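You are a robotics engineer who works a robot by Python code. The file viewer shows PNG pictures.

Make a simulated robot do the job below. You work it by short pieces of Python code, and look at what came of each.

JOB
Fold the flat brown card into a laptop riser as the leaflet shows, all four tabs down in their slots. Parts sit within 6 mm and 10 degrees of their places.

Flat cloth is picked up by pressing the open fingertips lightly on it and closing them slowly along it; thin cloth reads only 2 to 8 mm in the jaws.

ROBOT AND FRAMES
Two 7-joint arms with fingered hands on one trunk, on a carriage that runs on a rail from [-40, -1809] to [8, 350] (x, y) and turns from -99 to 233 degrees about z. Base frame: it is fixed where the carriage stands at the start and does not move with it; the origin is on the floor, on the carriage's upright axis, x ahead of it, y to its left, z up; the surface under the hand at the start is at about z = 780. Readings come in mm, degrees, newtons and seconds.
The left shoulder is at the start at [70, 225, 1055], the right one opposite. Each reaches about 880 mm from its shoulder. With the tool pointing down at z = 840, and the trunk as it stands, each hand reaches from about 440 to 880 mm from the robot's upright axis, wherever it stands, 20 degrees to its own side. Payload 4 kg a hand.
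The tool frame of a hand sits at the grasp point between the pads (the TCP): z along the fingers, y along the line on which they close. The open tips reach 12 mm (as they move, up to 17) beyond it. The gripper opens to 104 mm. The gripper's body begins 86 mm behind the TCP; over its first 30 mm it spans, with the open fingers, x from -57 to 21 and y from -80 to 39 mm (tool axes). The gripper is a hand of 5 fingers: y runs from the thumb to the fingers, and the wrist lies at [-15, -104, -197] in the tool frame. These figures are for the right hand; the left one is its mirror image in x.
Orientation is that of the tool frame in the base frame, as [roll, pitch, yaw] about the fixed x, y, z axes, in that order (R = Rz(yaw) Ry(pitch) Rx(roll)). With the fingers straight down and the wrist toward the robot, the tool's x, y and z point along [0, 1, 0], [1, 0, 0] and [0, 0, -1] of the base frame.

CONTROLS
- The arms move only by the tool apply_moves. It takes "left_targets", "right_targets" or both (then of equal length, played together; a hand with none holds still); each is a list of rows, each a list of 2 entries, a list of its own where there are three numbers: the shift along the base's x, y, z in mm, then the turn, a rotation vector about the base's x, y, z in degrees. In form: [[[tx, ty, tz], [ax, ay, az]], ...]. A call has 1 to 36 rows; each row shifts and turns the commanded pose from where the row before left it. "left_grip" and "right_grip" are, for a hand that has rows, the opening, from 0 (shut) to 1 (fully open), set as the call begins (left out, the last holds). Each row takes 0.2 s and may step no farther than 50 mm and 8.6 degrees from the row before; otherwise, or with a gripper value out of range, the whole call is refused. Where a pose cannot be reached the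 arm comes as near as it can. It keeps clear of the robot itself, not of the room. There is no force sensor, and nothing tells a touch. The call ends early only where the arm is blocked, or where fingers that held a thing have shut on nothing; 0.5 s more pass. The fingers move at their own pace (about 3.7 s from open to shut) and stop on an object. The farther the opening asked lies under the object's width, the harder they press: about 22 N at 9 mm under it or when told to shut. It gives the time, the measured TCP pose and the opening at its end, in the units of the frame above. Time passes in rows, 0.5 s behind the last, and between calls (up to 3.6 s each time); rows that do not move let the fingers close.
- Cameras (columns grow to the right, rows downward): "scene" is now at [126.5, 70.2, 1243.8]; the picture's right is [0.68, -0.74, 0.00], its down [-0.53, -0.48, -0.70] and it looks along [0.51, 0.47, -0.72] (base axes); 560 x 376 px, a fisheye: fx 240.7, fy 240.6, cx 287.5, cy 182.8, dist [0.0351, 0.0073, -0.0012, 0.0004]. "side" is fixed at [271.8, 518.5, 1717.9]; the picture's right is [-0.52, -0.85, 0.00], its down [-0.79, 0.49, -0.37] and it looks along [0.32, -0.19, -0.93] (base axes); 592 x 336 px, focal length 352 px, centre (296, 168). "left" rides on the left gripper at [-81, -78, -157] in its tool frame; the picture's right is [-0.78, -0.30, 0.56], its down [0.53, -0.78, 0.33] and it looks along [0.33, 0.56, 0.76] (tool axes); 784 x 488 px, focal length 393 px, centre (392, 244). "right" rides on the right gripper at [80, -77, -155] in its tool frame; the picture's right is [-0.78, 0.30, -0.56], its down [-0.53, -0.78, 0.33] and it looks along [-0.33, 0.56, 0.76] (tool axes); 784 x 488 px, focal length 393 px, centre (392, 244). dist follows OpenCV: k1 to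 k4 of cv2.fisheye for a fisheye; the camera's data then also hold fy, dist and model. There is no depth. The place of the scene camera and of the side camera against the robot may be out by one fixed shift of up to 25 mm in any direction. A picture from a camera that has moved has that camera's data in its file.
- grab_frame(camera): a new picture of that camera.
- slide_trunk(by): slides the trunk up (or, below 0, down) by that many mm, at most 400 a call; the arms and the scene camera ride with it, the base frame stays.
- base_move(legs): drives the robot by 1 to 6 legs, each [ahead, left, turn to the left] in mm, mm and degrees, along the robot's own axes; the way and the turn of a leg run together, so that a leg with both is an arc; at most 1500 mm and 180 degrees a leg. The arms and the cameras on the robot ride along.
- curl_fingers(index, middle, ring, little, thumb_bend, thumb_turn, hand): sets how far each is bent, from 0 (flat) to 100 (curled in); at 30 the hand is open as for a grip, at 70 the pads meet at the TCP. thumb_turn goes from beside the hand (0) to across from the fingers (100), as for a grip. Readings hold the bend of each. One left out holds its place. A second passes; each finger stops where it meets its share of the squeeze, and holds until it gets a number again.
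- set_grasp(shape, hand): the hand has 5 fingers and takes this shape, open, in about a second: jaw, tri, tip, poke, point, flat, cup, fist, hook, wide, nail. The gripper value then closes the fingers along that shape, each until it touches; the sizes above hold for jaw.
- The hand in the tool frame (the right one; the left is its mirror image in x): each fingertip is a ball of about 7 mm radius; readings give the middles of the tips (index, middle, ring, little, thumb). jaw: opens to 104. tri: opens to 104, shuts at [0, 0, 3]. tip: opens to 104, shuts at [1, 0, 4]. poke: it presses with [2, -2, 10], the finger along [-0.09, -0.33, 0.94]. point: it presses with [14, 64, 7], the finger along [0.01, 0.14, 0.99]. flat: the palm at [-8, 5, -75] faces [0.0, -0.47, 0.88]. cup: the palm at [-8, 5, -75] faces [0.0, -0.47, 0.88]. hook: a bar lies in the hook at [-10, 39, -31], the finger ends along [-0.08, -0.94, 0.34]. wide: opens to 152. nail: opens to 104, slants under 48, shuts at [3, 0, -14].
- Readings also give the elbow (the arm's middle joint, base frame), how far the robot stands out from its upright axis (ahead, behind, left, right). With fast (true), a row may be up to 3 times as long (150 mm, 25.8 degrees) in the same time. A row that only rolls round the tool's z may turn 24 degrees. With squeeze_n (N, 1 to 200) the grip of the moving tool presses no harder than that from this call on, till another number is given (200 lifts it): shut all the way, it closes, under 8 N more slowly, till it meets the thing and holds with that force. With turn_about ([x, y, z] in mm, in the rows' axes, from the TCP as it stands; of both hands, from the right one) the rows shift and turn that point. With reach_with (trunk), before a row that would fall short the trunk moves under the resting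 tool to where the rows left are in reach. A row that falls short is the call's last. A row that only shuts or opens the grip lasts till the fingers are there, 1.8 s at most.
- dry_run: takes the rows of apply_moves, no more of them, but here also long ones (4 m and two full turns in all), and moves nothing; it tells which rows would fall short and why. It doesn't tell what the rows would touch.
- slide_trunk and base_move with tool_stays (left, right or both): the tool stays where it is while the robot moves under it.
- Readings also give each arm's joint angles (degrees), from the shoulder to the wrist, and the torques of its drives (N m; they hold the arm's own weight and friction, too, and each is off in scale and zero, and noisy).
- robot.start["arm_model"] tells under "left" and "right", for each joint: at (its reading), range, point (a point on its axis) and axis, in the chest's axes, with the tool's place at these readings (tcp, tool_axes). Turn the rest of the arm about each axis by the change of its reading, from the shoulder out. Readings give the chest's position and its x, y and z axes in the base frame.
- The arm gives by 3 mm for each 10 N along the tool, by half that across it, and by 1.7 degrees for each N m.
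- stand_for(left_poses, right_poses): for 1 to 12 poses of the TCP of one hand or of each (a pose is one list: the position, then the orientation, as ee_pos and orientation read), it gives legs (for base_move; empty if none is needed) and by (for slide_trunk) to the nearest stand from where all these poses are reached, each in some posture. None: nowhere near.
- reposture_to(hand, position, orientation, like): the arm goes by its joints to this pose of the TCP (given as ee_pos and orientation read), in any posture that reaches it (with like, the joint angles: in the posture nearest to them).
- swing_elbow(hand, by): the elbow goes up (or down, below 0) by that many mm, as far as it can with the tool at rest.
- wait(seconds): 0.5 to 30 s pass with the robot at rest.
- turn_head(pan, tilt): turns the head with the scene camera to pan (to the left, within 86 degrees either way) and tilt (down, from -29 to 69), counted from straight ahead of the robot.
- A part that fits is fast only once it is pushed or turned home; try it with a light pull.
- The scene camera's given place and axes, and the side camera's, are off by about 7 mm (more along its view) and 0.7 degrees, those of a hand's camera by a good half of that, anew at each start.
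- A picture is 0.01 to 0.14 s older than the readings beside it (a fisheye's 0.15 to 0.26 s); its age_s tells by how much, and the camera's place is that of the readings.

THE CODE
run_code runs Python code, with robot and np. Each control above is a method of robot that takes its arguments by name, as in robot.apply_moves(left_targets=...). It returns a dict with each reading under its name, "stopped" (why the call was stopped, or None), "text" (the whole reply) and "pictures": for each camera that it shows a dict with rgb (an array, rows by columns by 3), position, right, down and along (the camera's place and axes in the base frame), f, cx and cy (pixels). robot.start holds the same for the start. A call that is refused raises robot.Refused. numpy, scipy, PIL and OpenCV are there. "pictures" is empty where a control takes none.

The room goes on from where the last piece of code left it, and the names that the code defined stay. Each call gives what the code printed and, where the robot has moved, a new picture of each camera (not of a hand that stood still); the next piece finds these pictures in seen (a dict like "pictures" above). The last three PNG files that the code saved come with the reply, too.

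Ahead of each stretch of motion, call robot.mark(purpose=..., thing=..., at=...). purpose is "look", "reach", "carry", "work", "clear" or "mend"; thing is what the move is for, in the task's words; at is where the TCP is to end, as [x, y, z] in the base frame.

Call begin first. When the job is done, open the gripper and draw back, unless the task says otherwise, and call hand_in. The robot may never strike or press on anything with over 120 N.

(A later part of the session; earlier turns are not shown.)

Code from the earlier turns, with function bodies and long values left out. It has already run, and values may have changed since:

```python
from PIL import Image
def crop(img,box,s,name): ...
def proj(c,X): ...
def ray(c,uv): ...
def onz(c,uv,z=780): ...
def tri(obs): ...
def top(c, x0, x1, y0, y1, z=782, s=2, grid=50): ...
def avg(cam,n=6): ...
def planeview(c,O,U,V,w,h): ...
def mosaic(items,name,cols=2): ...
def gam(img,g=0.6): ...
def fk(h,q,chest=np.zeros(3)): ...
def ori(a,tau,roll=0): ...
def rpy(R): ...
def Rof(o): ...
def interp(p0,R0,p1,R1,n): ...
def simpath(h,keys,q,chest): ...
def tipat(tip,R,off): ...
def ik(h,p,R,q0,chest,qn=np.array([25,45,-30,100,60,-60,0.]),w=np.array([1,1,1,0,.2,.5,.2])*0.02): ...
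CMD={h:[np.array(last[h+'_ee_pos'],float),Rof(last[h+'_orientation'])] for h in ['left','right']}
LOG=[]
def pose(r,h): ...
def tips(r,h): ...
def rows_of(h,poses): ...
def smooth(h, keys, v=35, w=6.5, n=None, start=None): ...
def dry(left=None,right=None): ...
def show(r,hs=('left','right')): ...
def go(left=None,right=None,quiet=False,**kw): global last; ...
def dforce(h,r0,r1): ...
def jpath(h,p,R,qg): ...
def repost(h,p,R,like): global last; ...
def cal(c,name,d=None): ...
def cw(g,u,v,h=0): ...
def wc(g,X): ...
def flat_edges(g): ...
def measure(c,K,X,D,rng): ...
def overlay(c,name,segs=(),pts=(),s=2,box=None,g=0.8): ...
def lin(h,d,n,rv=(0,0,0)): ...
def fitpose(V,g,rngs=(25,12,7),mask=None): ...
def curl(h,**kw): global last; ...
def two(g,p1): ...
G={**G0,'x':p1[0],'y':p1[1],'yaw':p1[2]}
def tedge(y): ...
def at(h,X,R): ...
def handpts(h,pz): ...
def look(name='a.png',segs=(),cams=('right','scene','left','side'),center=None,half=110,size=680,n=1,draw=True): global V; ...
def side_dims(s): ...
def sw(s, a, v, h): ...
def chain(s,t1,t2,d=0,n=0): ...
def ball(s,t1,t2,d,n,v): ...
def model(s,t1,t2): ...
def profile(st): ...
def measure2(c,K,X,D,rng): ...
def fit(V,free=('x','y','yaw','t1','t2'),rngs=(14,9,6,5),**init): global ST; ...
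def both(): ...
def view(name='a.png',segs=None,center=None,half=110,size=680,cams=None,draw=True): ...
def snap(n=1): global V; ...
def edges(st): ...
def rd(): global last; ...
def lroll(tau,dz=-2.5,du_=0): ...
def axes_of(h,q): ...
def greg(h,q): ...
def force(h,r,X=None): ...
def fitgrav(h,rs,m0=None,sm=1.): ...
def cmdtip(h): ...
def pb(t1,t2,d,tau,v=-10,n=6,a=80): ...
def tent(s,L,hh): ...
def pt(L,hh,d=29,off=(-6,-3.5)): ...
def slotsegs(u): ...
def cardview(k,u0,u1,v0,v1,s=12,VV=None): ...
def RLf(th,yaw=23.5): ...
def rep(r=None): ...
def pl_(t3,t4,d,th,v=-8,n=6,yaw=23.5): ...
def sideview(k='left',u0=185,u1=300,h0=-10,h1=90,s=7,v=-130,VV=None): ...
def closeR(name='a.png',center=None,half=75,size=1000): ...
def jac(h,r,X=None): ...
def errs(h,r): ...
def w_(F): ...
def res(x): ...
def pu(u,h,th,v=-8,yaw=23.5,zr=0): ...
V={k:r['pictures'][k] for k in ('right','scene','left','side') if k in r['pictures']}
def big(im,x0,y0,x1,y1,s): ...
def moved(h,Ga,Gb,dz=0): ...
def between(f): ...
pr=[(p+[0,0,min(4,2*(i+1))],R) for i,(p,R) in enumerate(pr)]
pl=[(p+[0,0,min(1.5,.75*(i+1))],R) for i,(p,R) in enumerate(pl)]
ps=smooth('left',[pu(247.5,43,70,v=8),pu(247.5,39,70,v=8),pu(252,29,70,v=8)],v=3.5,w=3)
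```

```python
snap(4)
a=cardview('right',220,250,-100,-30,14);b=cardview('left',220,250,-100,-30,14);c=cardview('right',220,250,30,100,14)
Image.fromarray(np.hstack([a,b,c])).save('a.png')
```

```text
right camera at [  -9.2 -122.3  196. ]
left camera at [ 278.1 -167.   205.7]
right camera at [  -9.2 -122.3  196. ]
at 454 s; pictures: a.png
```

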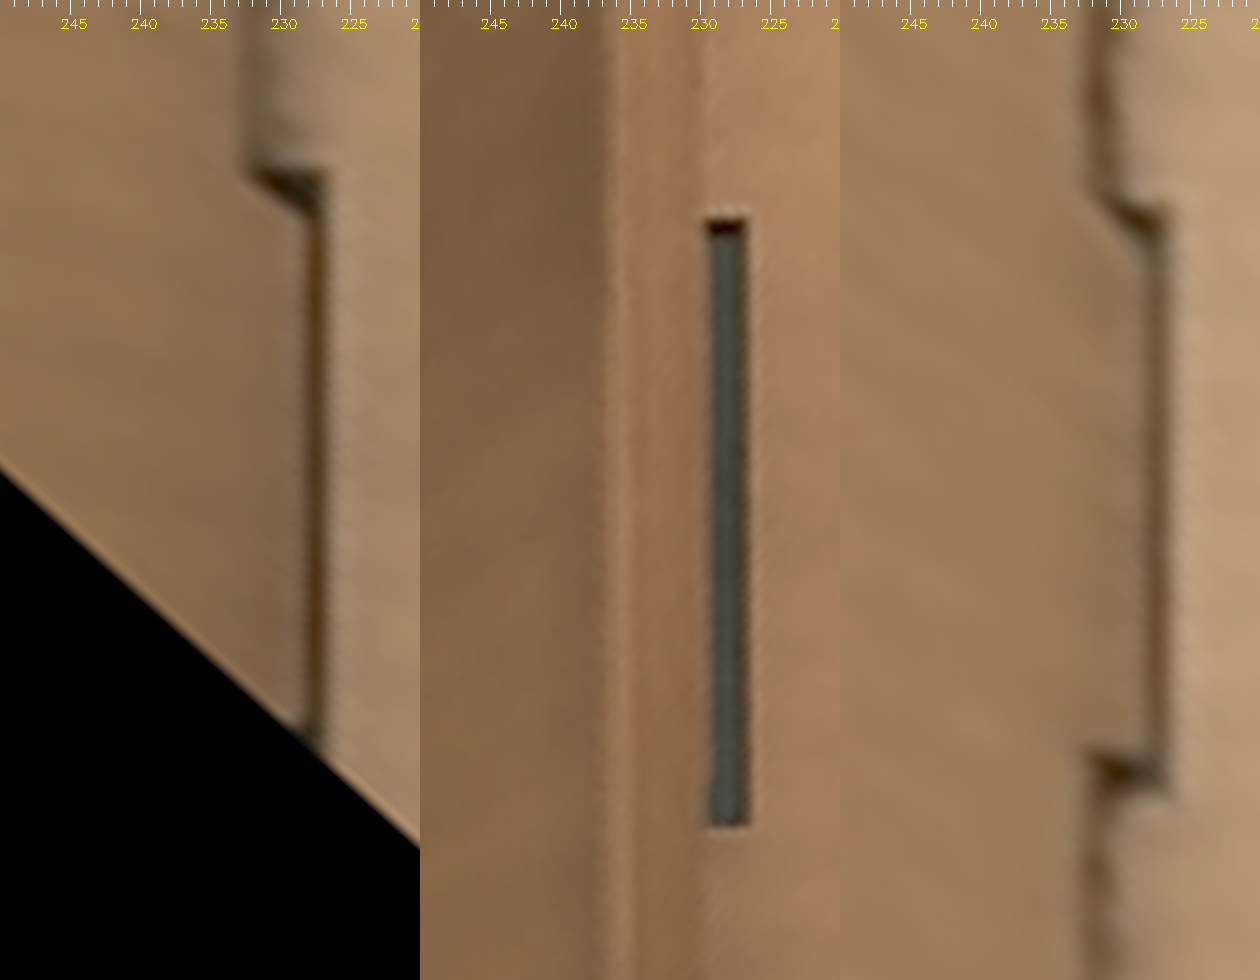

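```python
ps=smooth('left',[pu(253,22,70,v=8)],n=4)
robot.mark(purpose='work',thing='low tabs: press them home in their slots',at=list(map(float,ps[-1][0])))
go(left=ps)
rep()
snap(1);snap(2)
fit(V,free=('x','y','yaw'),rngs=(8,5,4))
a=cardview('right',220,250,-100,-30,14);b=cardview('left',220,250,-100,-30,14);c=cardview('right',220,250,30,100,14)
Image.fromarray(np.hstack([a,b,c])).save('a.png')
def camat(h,p,R):
    s=-1 if h=='left' else 1
    pos=np.array([80.5*s,-77.5,-156]);rt=np.array([-.78,.30*s,-.56*s]);dn=np.array([-.53*s,-.78,.33]);al=np.array([-.33*s,.56,.76])
    return p+R@pos,R@rt,R@dn,R@al
def pj(h,k,X):
    c,rt,dn,al=camat(h,*k);d=X-c;return np.stack([392+393*(d@rt)/(d@al),244+393*(d@dn)/(d@al)],-1).round(0).tolist(),wc(G,c).round(0)
SL=cw(G,[76,76,233,233],[-65,65,-65,65],0)
for k in [pu(290,110,55,v=-20),pu(290,110,40,v=-20),pu(270,110,45,v=-60,yaw=10),pu(290,120,50,v=-40,yaw=0)]: print(pj('left',k,SL))
p,R=CMD['right']
for d in [(15,0,110),(0,-20,130)]: print(pj('right',(p+w_(d),R),SL))
```

```text
left tcp [463.6 650.8 858.8] err [-0.6 -4.1  8.7] rot err [-3.3 -1.2 -1.2] bend [1.0, 0.0, 0.0, 1.0, 70.0, 0.0] q [5.3, 24.2, -7.8, 120.0, 19.3, -98.2, -67.6]
F R [ 1.7  0.8 13.1] L [-1.1 -3.9 19.7]
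tips R [[82.3, -31.2, 8.6], [81.7, -13.2, 8.5], [81.5, 1.5, 12.6], [-32.3, -35.2, 36.1]]
tips L [[247.7, -16.0, 37.0], [242.3, 7.5, 36.8], [252.1, 22.5, 51.9], [264.2, 33.5, 82.5]]
profile [[76.8, 1.4], [51.8, 70.9], [0.0, 0.0], [269.4, 0.0], [244.9, 33.7], [233.9, 1.8]] cmd L [253.   8.  22.]
{'x': 473.9, 'y': 308.7, 'yaw': -4.0, 't1': 126.1, 't2': 124.1, 't3': 126, 't4': 125, 'lift': 0} {'right': 46, 'scene': 83, 'left': 30, 'side': 137} med 0.43
right camera at [  -5.7 -122.   195.9]
left camera at [ 286.8 -165.5  201.1]
right camera at [  -5.7 -122.   195.9]
([[361.0, -130.0], [272.0, -12.0], [432.0, 60.0], [326.0, 138.0]], array([ 360., -194.,  269.]))
([[416.0, -60.0], [324.0, 33.0], [454.0, 99.0], [345.0, 167.0]], array([ 399., -194.,  245.]))
([[334.0, 11.0], [253.0, 94.0], [392.0, 148.0], [293.0, 218.0]], array([ 392., -189.,  279.]))
([[304.0, -2.0], [220.0, 86.0], [381.0, 121.0], [281.0, 203.0]], array([ 409., -131.,  314.]))
([[286.0, 240.0], [419.0, 309.0], [368.0, 81.0], [474.0, 163.0]], array([  13., -121.,  291.]))
([[310.0, 237.0], [428.0, 302.0], [382.0, 92.0], [478.0, 167.0]], array([  -2., -141.,  311.]))
at 461 s; pictures: scene, left, side, a.png
```

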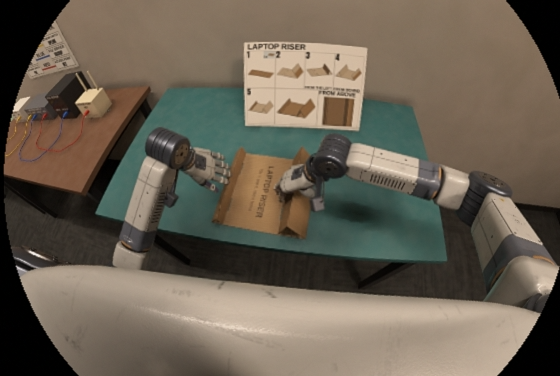

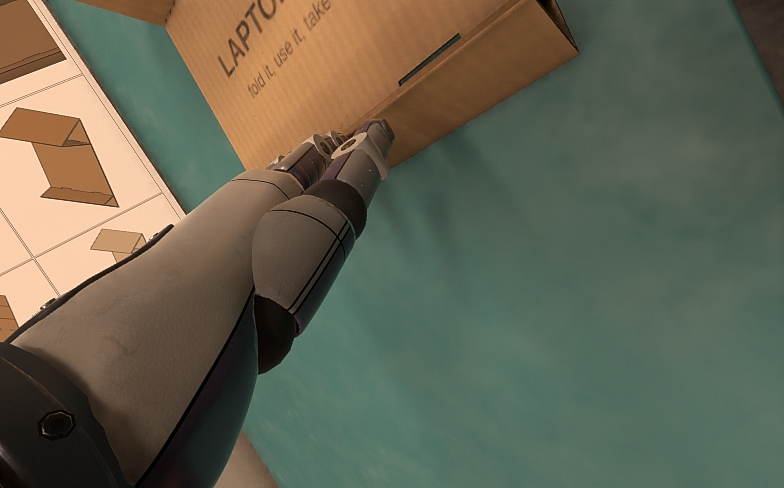

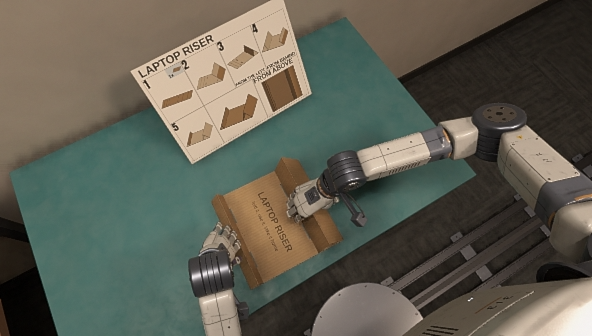

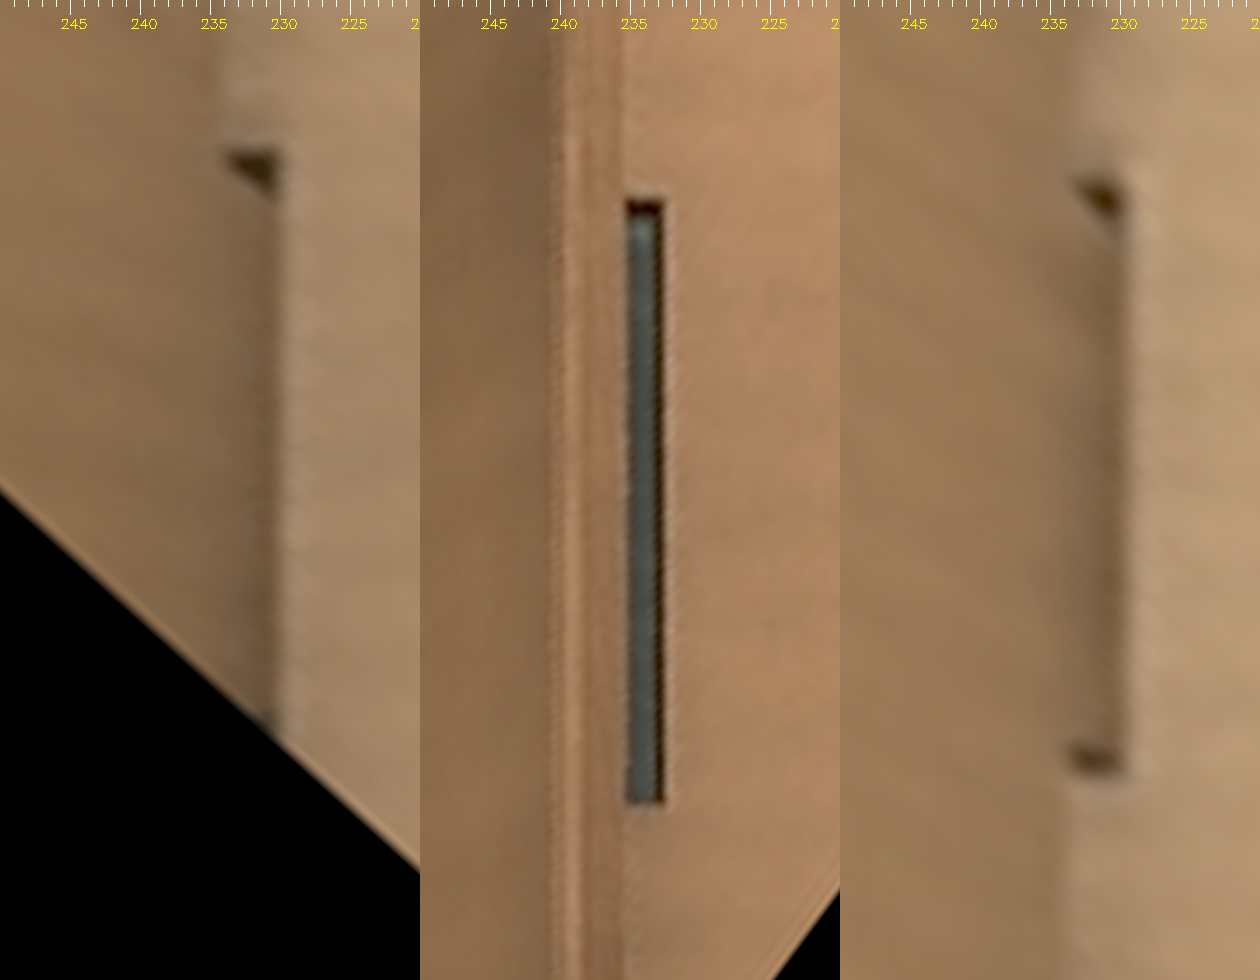

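```python
print(cmdtip('right'),cmdtip('left'))
RR=CMD['right'][1]
pl=smooth('left',[pu(251,45,70,v=8),pu(256,70,63,v=-5,yaw=20),pu(265,110,45,v=-60,yaw=8)],n=11)
pr=smooth('right',[at('right',cw(G,88,-12,12),RR),at('right',cw(G,92,-12,50),RR),at('right',cw(G,90,-12,105),RR)],n=11)
t=dry(left=pl,right=pr)
if t.startswith('every'):
    robot.mark(purpose='clear',thing='folded laptop riser',at=list(map(float,pl[-1][0])))
    go(left=pl,right=pr)
    snap(1);snap(4)
    fit(V,free=('x','y','yaw'),rngs=(10,6,4),t3=128,t4=124)
    fit(V,free=('x','y','yaw','t1','t2','t3','t4'),rngs=(4,3))
    rep()
    view(center=cw(G,140,-20,20),half=200)
    Image.fromarray(np.hstack([cardview('left',62,92,-100,-30,12),cardview('left',62,92,30,100,12),cardview('right',62,92,-100,-30,12)])).save('b.png')
    Image.fromarray(np.hstack([cardview('right',220,250,-100,-30,12),cardview('right',220,250,30,100,12)])).save('c.png')
```

```text
[ 79.4 -13.2  -4. ] [256.2   9.4  22. ]
every row is in reach
left fingertips at the last pose, as now bent (base frame): [[408.0, 583.0, 898.0], [432.0, 577.0, 892.0], [452.0, 584.0, 901.0], [473.0, 603.0, 922.0], [376.0, 615.0, 928.0]]
right fingertips at the last pose, as now bent (base frame): [[452.0, 403.0, 890.0], [468.0, 400.0, 890.0], [484.0, 399.0, 894.0], [499.0, 399.0, 914.0], [439.0, 289.0, 922.0]]
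left tcp [415.5 682.2 903.1] err [-1.8 -1.7  0.2] rot err [-0.  -0.1  0.2] bend [0.0, 0.0, 0.0, 1.0, 70.0, 0.0] q [7.3, 36.6, 6.4, 116.0, 61.7, -109.8, -68.5]
right tcp [448.4 346.5 907.1] err [ 0.1  0.2 -0.1] rot err [ 0.1 -0.   0.2] bend [30.0, 30.0, 30.0, 30.0, 34.0, 97.0] q [66.0, 26.0, -81.4, 107.3, 67.0, -71.9, -2.9]
{'x': 473.9, 'y': 308.6, 'yaw': -4.2, 't1': 126.1, 't2': 124.1, 't3': 128, 't4': 124, 'lift': 0} {'right': 73, 'scene': 67, 'left': 41, 'side': 139} med 0.52
{'x': 474.1, 'y': 308.1, 'yaw': -4.1, 't1': 127.2, 't2': 126.4, 't3': 128.8, 't4': 127.9, 'lift': 0} {'right': 85, 'scene': 68, 'left': 42, 'side': 138} med 0.34
F R [-0.2 -0.1  0.4] L [-0.2  0.6 -0.6]
tips R [[93.3, -29.4, 105.5], [91.7, -12.1, 105.3], [92.5, 3.3, 109.1], [-20.3, -33.2, 137.2]]
tips L [[269.7, -86.6, 114.0], [264.0, -61.6, 109.8], [272.2, -42.5, 118.0], [292.0, -22.8, 138.6]]
profile [[74.0, -0.9], [53.0, 70.0], [0.0, 0.0], [269.4, 0.0], [243.3, 32.4], [235.5, -0.4]] cmd L [265.5 -60.8 110. ]
left camera at [ 386.8 -182.7  283.9]
left camera at [ 386.8 -182.7  283.9]
right camera at [   7.7 -120.4  298.6]
right camera at [   7.7 -120.4  298.6]
right camera at [   7.7 -120.4  298.6]
at 477 s; pictures: scene, right, left, side, a.png, b.png, c.png
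```

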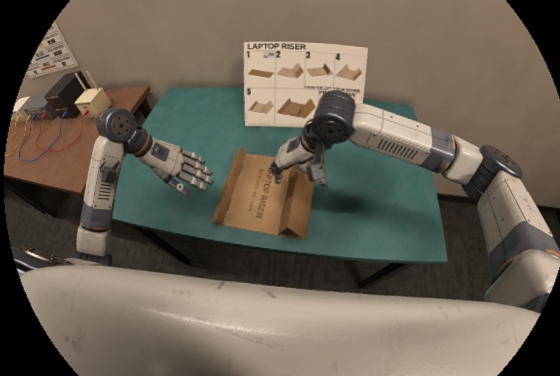

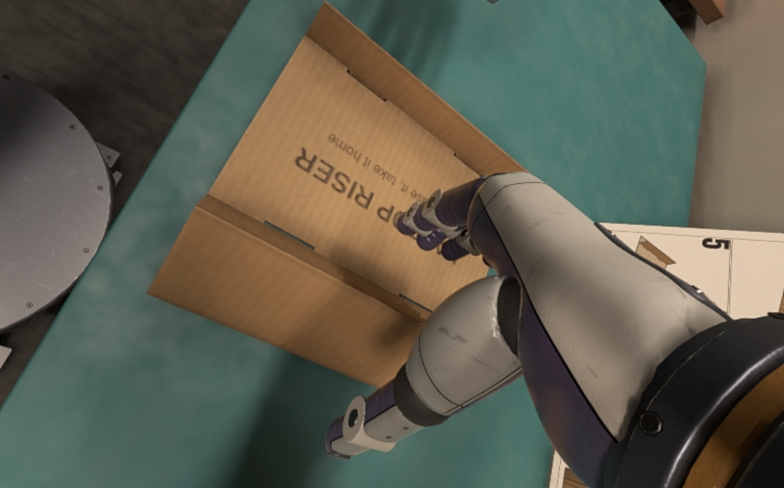

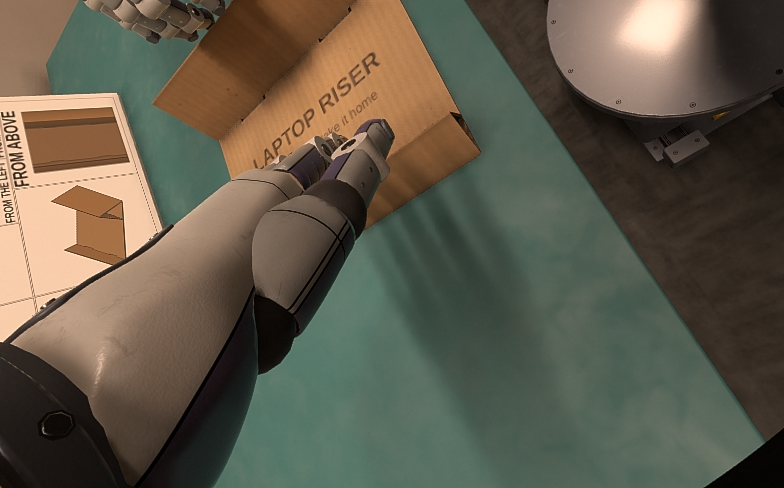

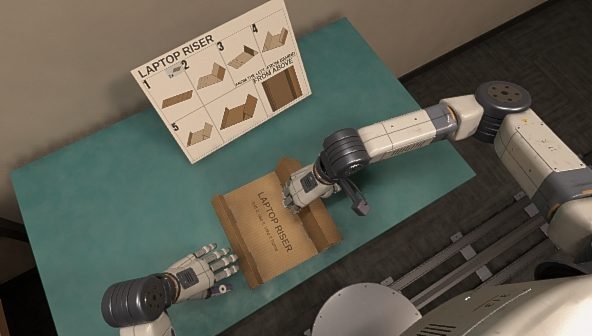

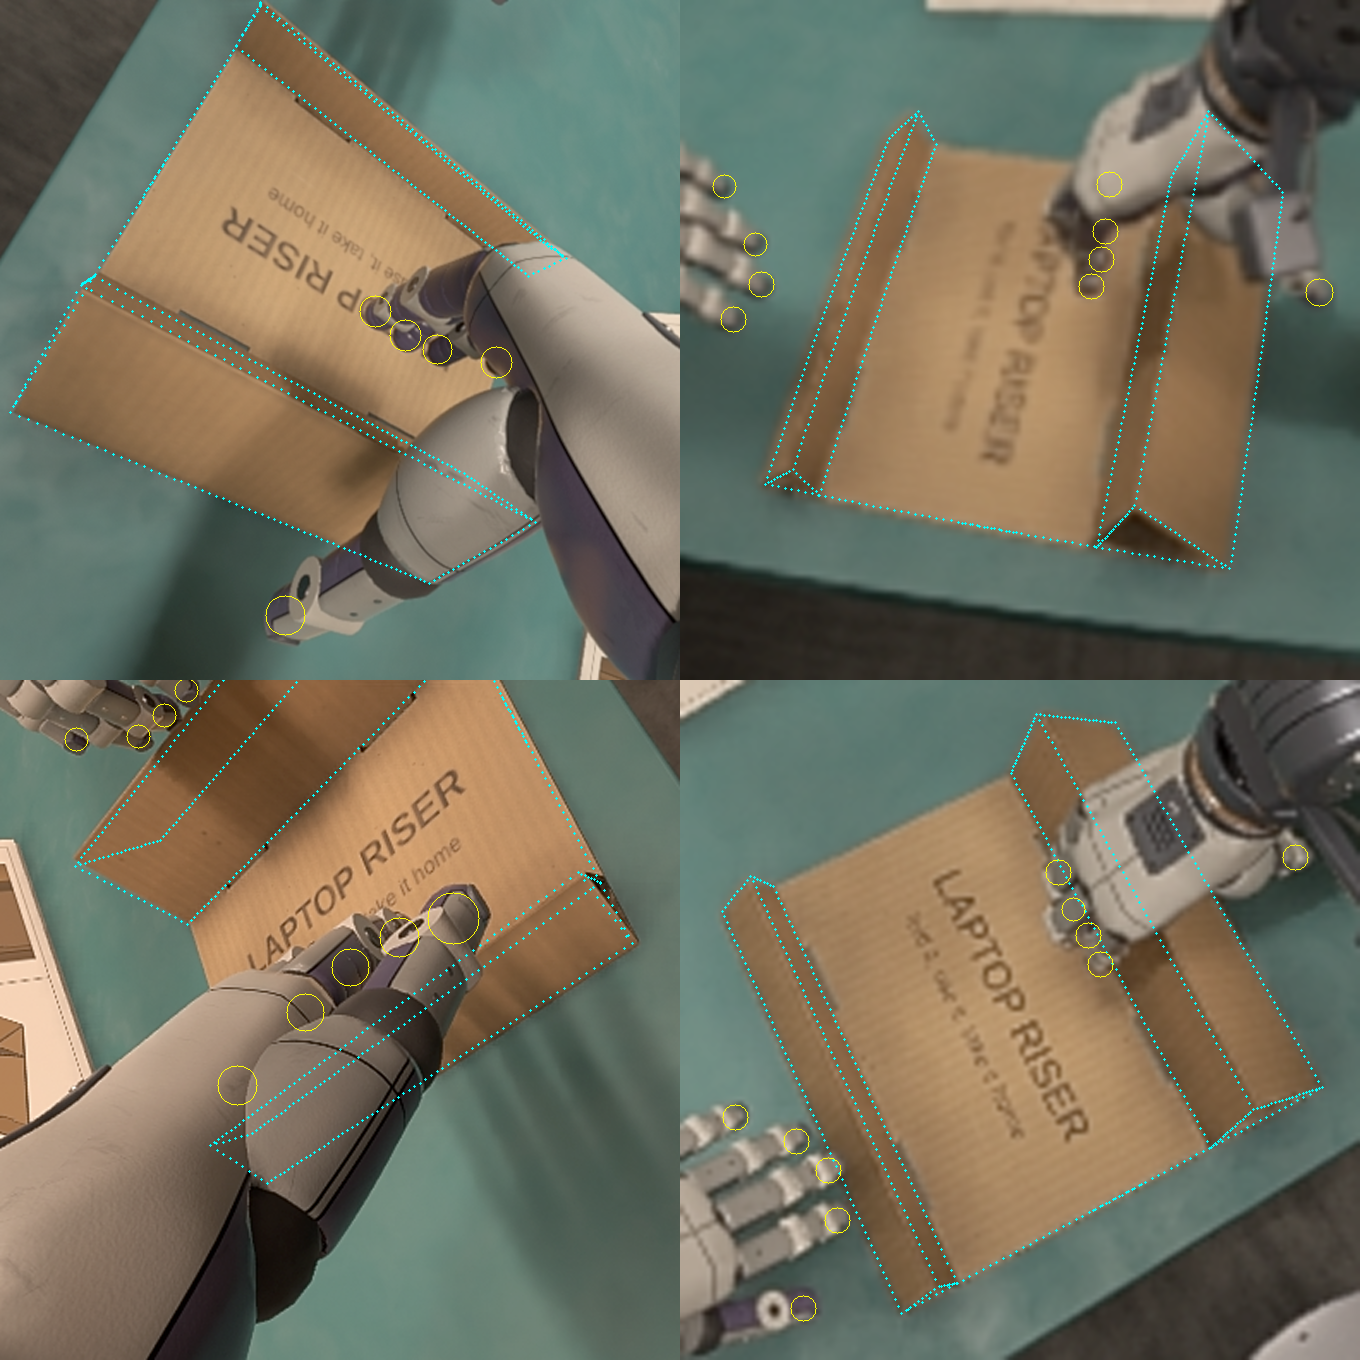

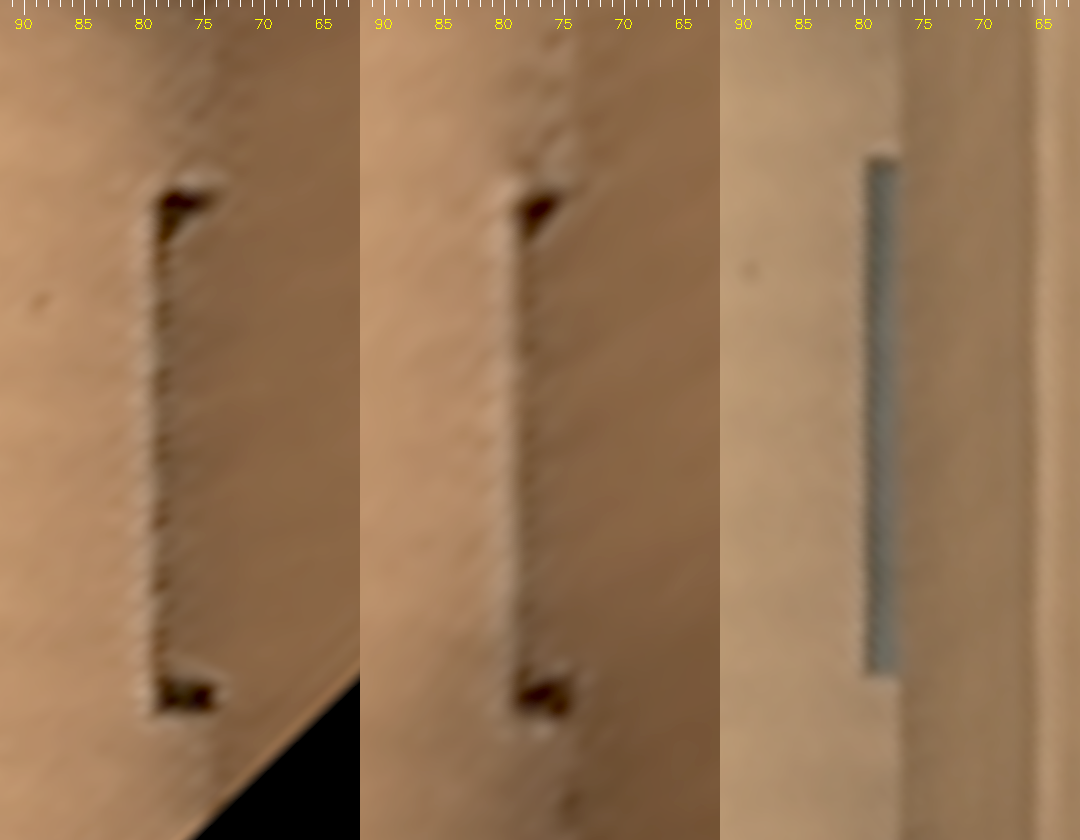

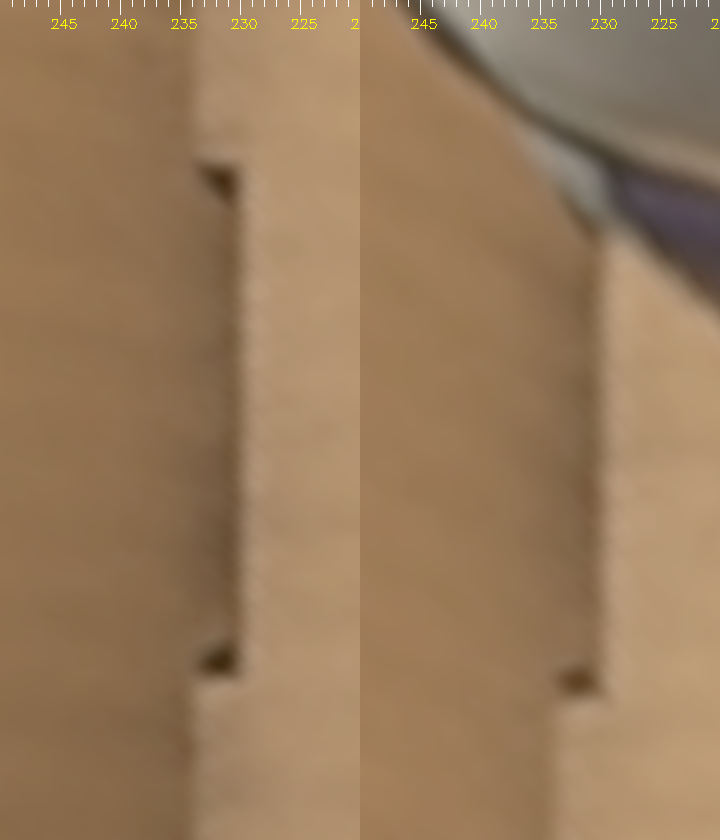

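```python
def pr_(u,h,tau,v=8): return at('right',cw(G,u,v,h),ori(G['yaw']+88,tau,-3))
a=smooth('right',[pr_(58,92,17,v=6),pr_(54.5,80,20)],v=12,w=6)
b=smooth('right',[pr_(55,66,20)],n=5,start=a[-1])
ps=a+b
print(len(ps),[round(float(wc(G,p+R@np.array([0,-59,2.]))[2])) for p,R in ps])
t=dry(right=ps)
if t.startswith('every'):
    robot.mark(purpose='work',thing='tall tabs: press them home in their slots',at=list(map(float,ps[-1][0])))
    go(right=ps)
    rep()
    snap(1);snap(3)
    fit(V,free=('x','y','yaw'),rngs=(10,6,4))
    Image.fromarray(np.hstack([cardview('left',62,92,-100,-30,12),cardview('left',62,92,30,100,12)])).save('b.png')
```

```text
14 [133, 125, 112, 99, 84, 69, 55, 46, 42, 40, 37, 32, 29, 28]
every row is in reach
right fingertips at the last pose, as now bent (base frame): [[469.0, 364.0, 851.0], [486.0, 363.0, 851.0], [502.0, 360.0, 856.0], [516.0, 350.0, 874.0], [466.0, 253.0, 812.0]]
right tcp [470.8 308.3 833.4] err [0.6 1.1 0.5] rot err [ 0.3 -0.  -0.1] bend [31.0, 31.0, 30.0, 30.0, 34.0, 97.0] q [42.6, 43.0, -70.9, 99.2, 98.9, -35.0, -58.5]
F R [-0.3 -0.2  1.4] L [-0.   0.3 -0.7]
tips R [[55.5, -8.5, 67.4], [55.2, 9.1, 67.2], [55.9, 24.2, 71.9], [-54.3, -4.0, 28.3]]
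tips L [[271.9, -86.2, 114.2], [266.3, -61.1, 110.0], [274.4, -42.1, 118.2], [294.2, -22.4, 138.8]]
profile [[74.0, -0.9], [53.0, 70.0], [0.0, 0.0], [269.4, 0.0], [243.3, 32.4], [235.5, -0.4]] cmd L [265.5 -60.8 110. ]
{'x': 473.1, 'y': 308.7, 'yaw': -3.8, 't1': 127.2, 't2': 126.4, 't3': 128.8, 't4': 127.9, 'lift': 0} {'right': 52, 'scene': 69, 'left': 43, 'side': 95} med 0.42
left camera at [ 387.5 -179.8  283.7]
left camera at [ 387.5 -179.8  283.7]
at 490 s; pictures: scene, right, side, b.png
```

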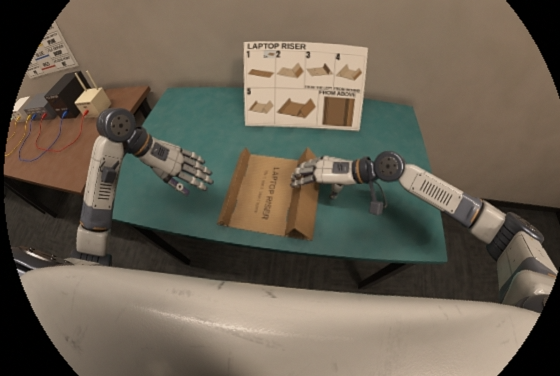

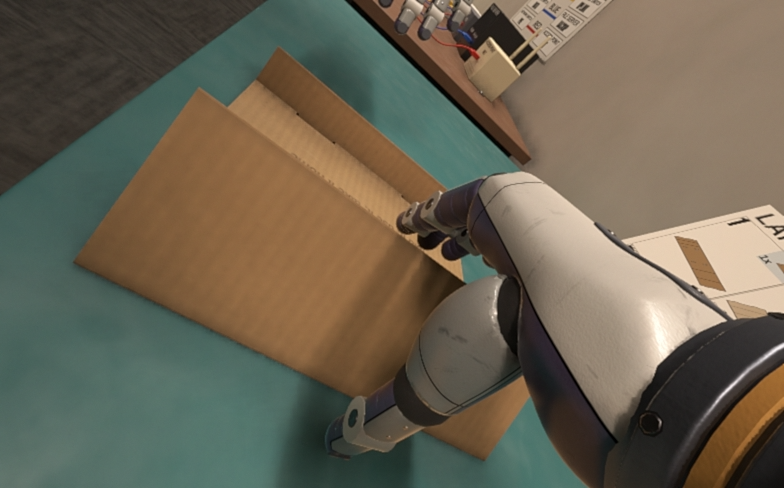

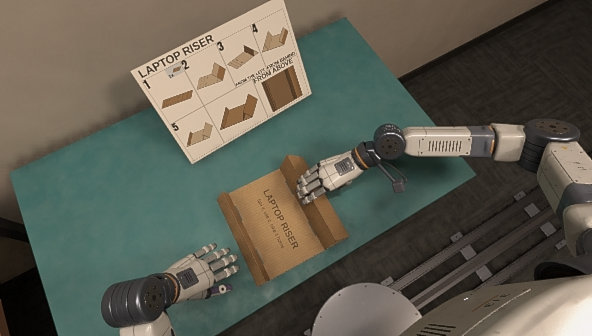

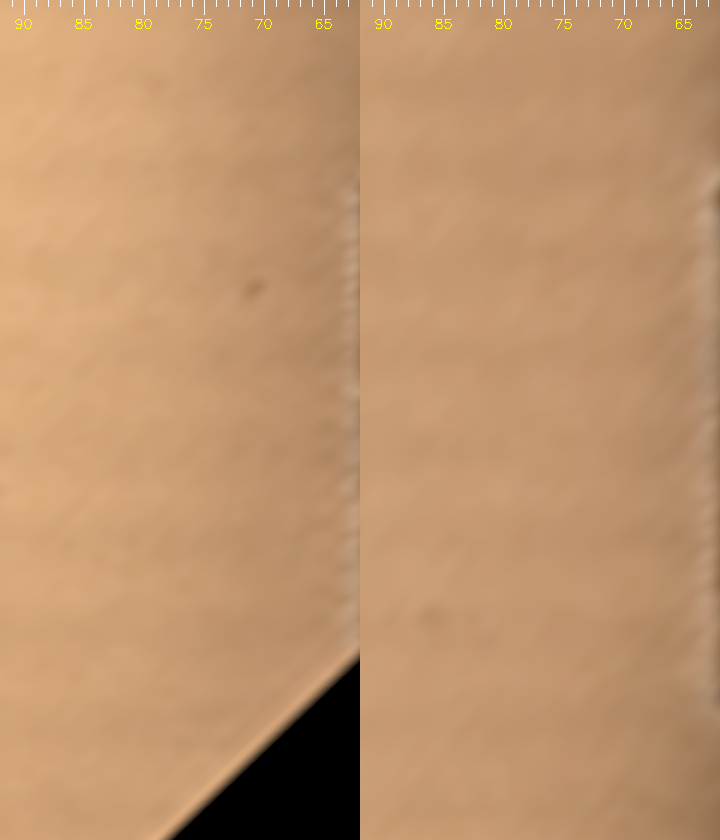

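```python
snap(4)
fit(V,free=('x','y','yaw'),rngs=(10,6,4),y=290.5,x=472)
rep()
view(center=cw(G,100,-20,30),half=170)
Image.fromarray(np.hstack([cardview('left',62,92,-100,-30,12),cardview('left',62,92,30,100,12)])).save('b.png')
Image.fromarray(big(V['left']['rgb'],100,0,380,150,5)).save('c.png')
```

```text
{'x': 473.4, 'y': 290.4, 'yaw': -3.5, 't1': 127.2, 't2': 126.4, 't3': 128.8, 't4': 127.9, 'lift': 0} {'right': 61, 'scene': 97, 'left': 46, 'side': 145} med 0.43
F R [-0.3 -0.2  1.4] L [-0.   0.3 -0.7]
tips R [[73.3, -8.3, 67.4], [72.9, 9.4, 67.2], [73.4, 24.5, 71.9], [-36.6, -4.8, 28.3]]
tips L [[290.5, -83.7, 114.2], [284.6, -58.7, 110.0], [292.5, -39.6, 118.2], [312.2, -19.7, 138.8]]
profile [[74.0, -0.9], [53.0, 70.0], [0.0, 0.0], [269.4, 0.0], [243.3, 32.4], [235.5, -0.4]] cmd L [283.8 -58.4 110. ]
left camera at [ 406.7 -179.   283.7]
left camera at [ 406.7 -179.   283.7]
at 499 s; pictures: a.png, b.png, c.png
```

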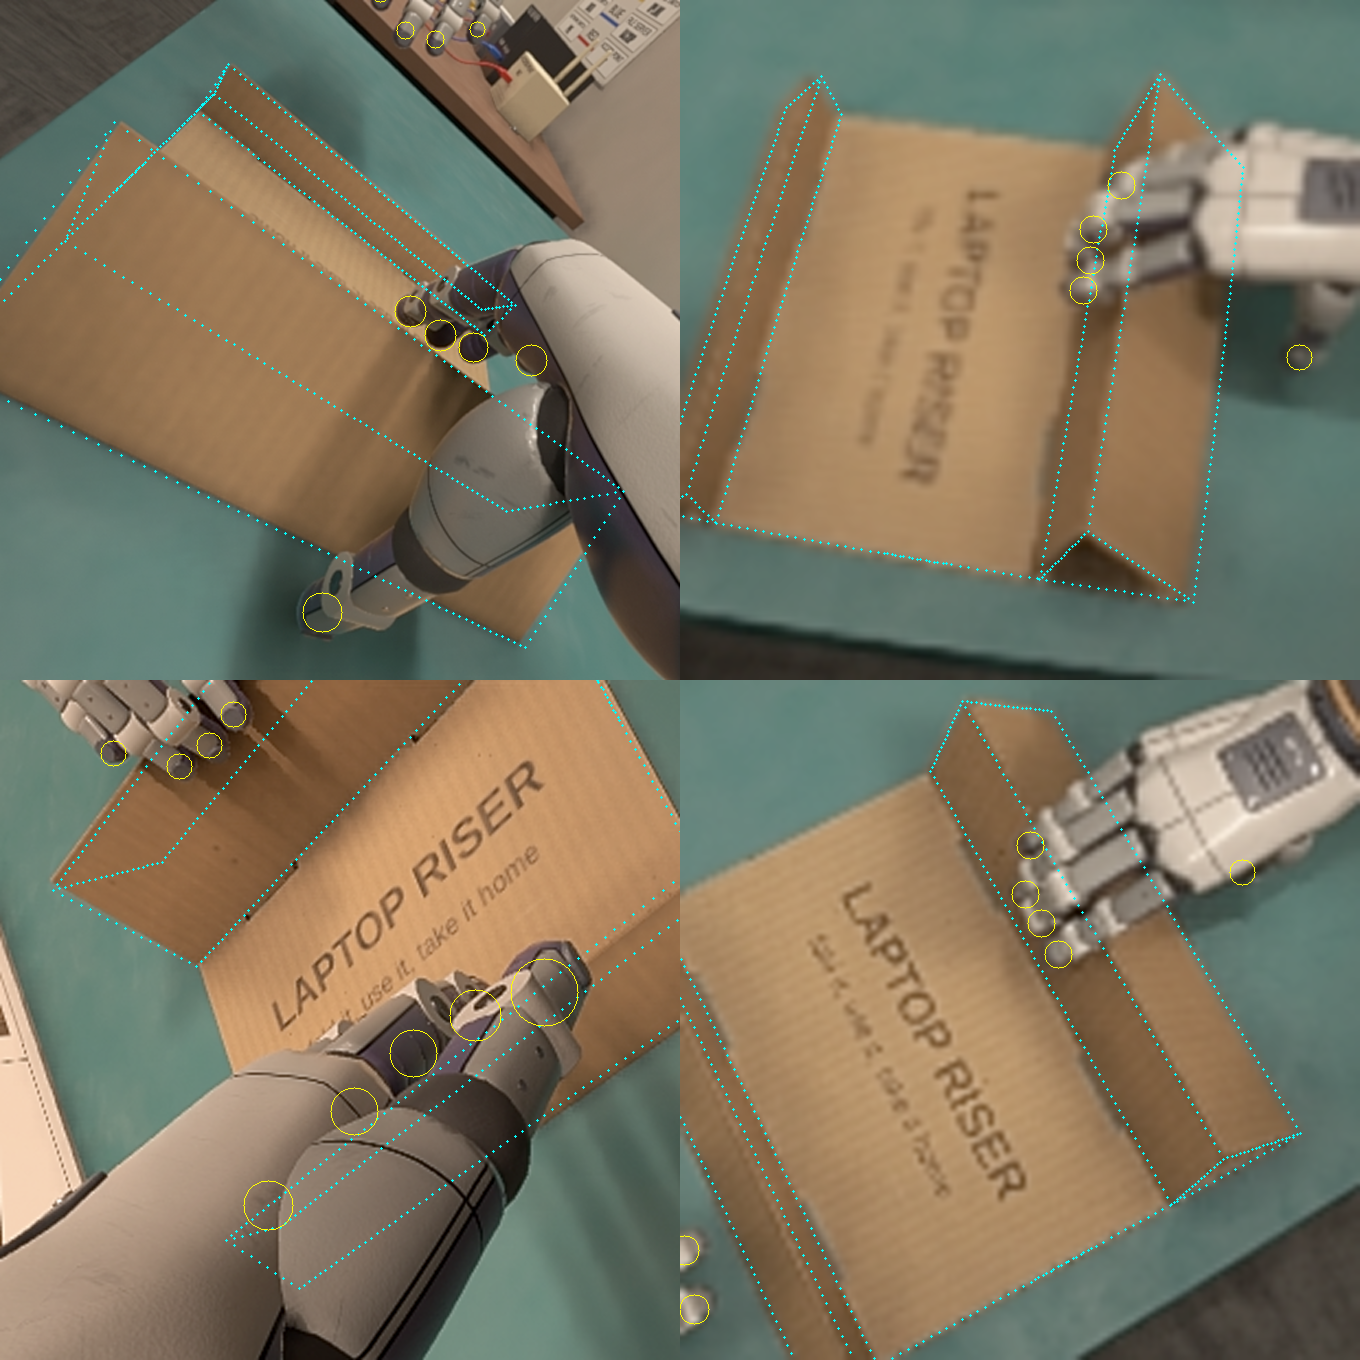

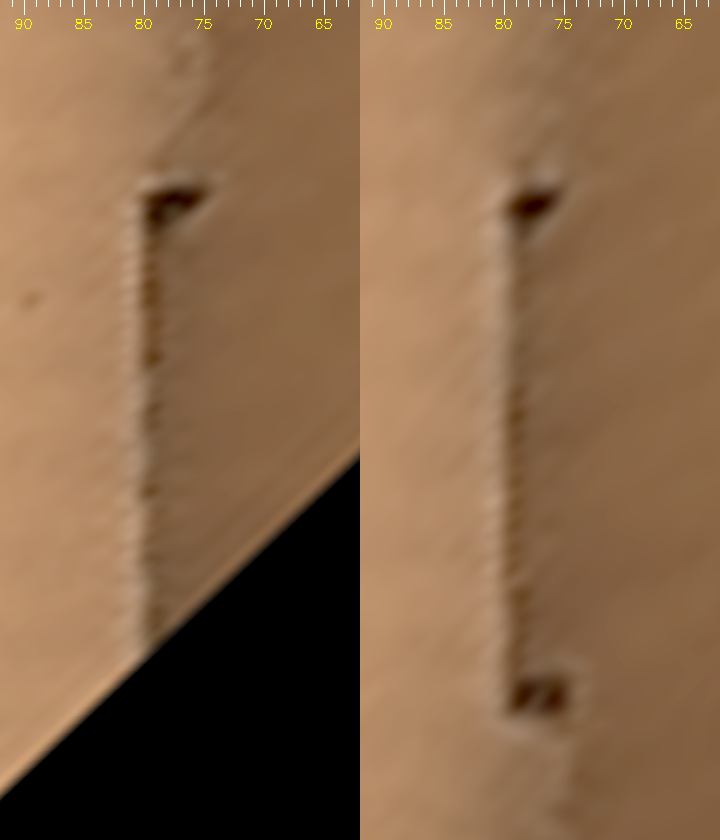

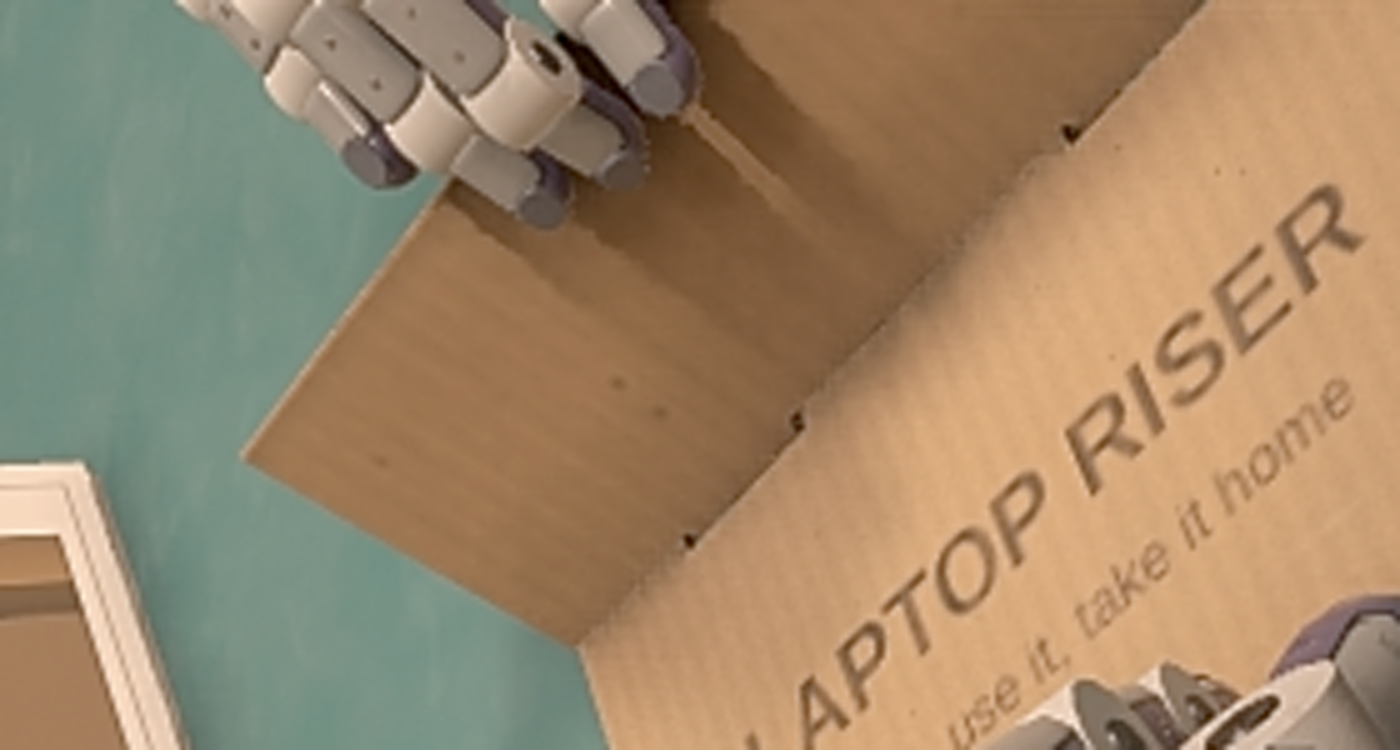

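```python
idx=[(i,round(r['clock']),[k for k in r.get('pictures',{})]) for i,r in enumerate(LOG) if r.get('pictures')]
print(idx[-40:])
Image.fromarray(np.hstack([cardview('right',220,250,-100,-30,12),cardview('right',220,250,30,100,12)])).save('c.png')
```

```text
[]
right camera at [-109.6  -97.4  170.7]
right camera at [-109.6  -97.4  170.7]
at 499 s; pictures: c.png
```

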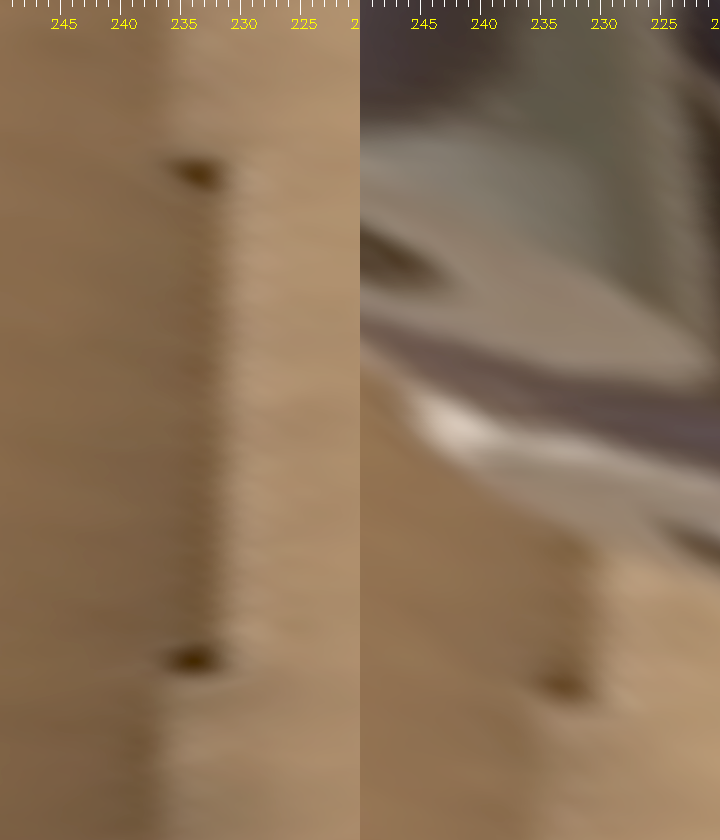

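```python
Rf=ori(G['yaw']+88,26,0)
# point on the fingers' underside, 45 mm behind the middle fingertip
Pc=np.array([-8,105.6,-20.5])-45*np.array([0,.88,.47])+4*np.array([0,-.47,.88])
def pf(h): return (cw(G,54,12,h)-Rf@Pc,Rf)
print(wc(G,CMD['right'][0]+CMD['right'][1]@Pc))
a=smooth('right',[pf(73)],v=10,w=4);b=smooth('right',[pf(58)],n=5,start=a[-1]);ps=a+b
t=dry(right=ps)
if t.startswith('every'):
    robot.mark(purpose='mend',thing='tall tabs: press them home with the flat hand',at=list(map(float,ps[-1][0])))
    last=robot.set_grasp(shape='flat',hand='right');LOG.append(last)
    go(right=ps)
    print('F',force('right',last,Pc));rep()
    snap(1);snap(3)
    fit(V,free=('x','y','yaw'),rngs=(10,6,4))
    Image.fromarray(np.hstack([cardview('left',62,92,-100,-30,12),cardview('left',62,92,30,100,12)])).save('b.png')
```

```text
[ 63.5   2.9 107.7]
every row is in reach
right fingertips at the last pose, as now bent (base frame): [[476.0, 358.0, 803.0], [493.0, 357.0, 802.0], [509.0, 355.0, 806.0], [524.0, 342.0, 822.0], [472.0, 252.0, 752.0]]
right tcp [476.6 305.  786.3] err [-0.2  1.4  7.4] rot err [ 1.1  0.2 -0.3] bend [3.0, 0.0, 1.0, 0.0, 32.0, 0.0] q [33.1, 37.4, -62.2, 85.8, 114.6, -40.9, -81.1]
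F [ 0.6 -1.1 12.4]
F R [ 0.5 -0.6 11.2] L [ 0.1  0.4 -0.9]
tips R [[87.1, -4.9, 66.3], [100.3, 17.3, 69.2], [89.4, 38.1, 68.3], [45.7, -35.2, 75.4]]
tips L [[290.5, -85.0, 113.5], [284.6, -60.0, 109.3], [292.6, -40.9, 117.5], [312.2, -21.0, 138.1]]
profile [[74.0, -0.9], [53.0, 70.0], [0.0, 0.0], [269.4, 0.0], [243.3, 32.4], [235.5, -0.4]] cmd L [283.8 -58.4 110. ]
{'x': 473.7, 'y': 291.4, 'yaw': -3.4, 't1': 127.2, 't2': 126.4, 't3': 128.8, 't4': 127.9, 'lift': 0} {'right': 22, 'scene': 97, 'left': 42, 'side': 144} med 0.37
left camera at [ 405.8 -179.2  284.1]
left camera at [ 405.8 -179.2  284.1]
at 505 s; pictures: scene, right, side, b.png
```

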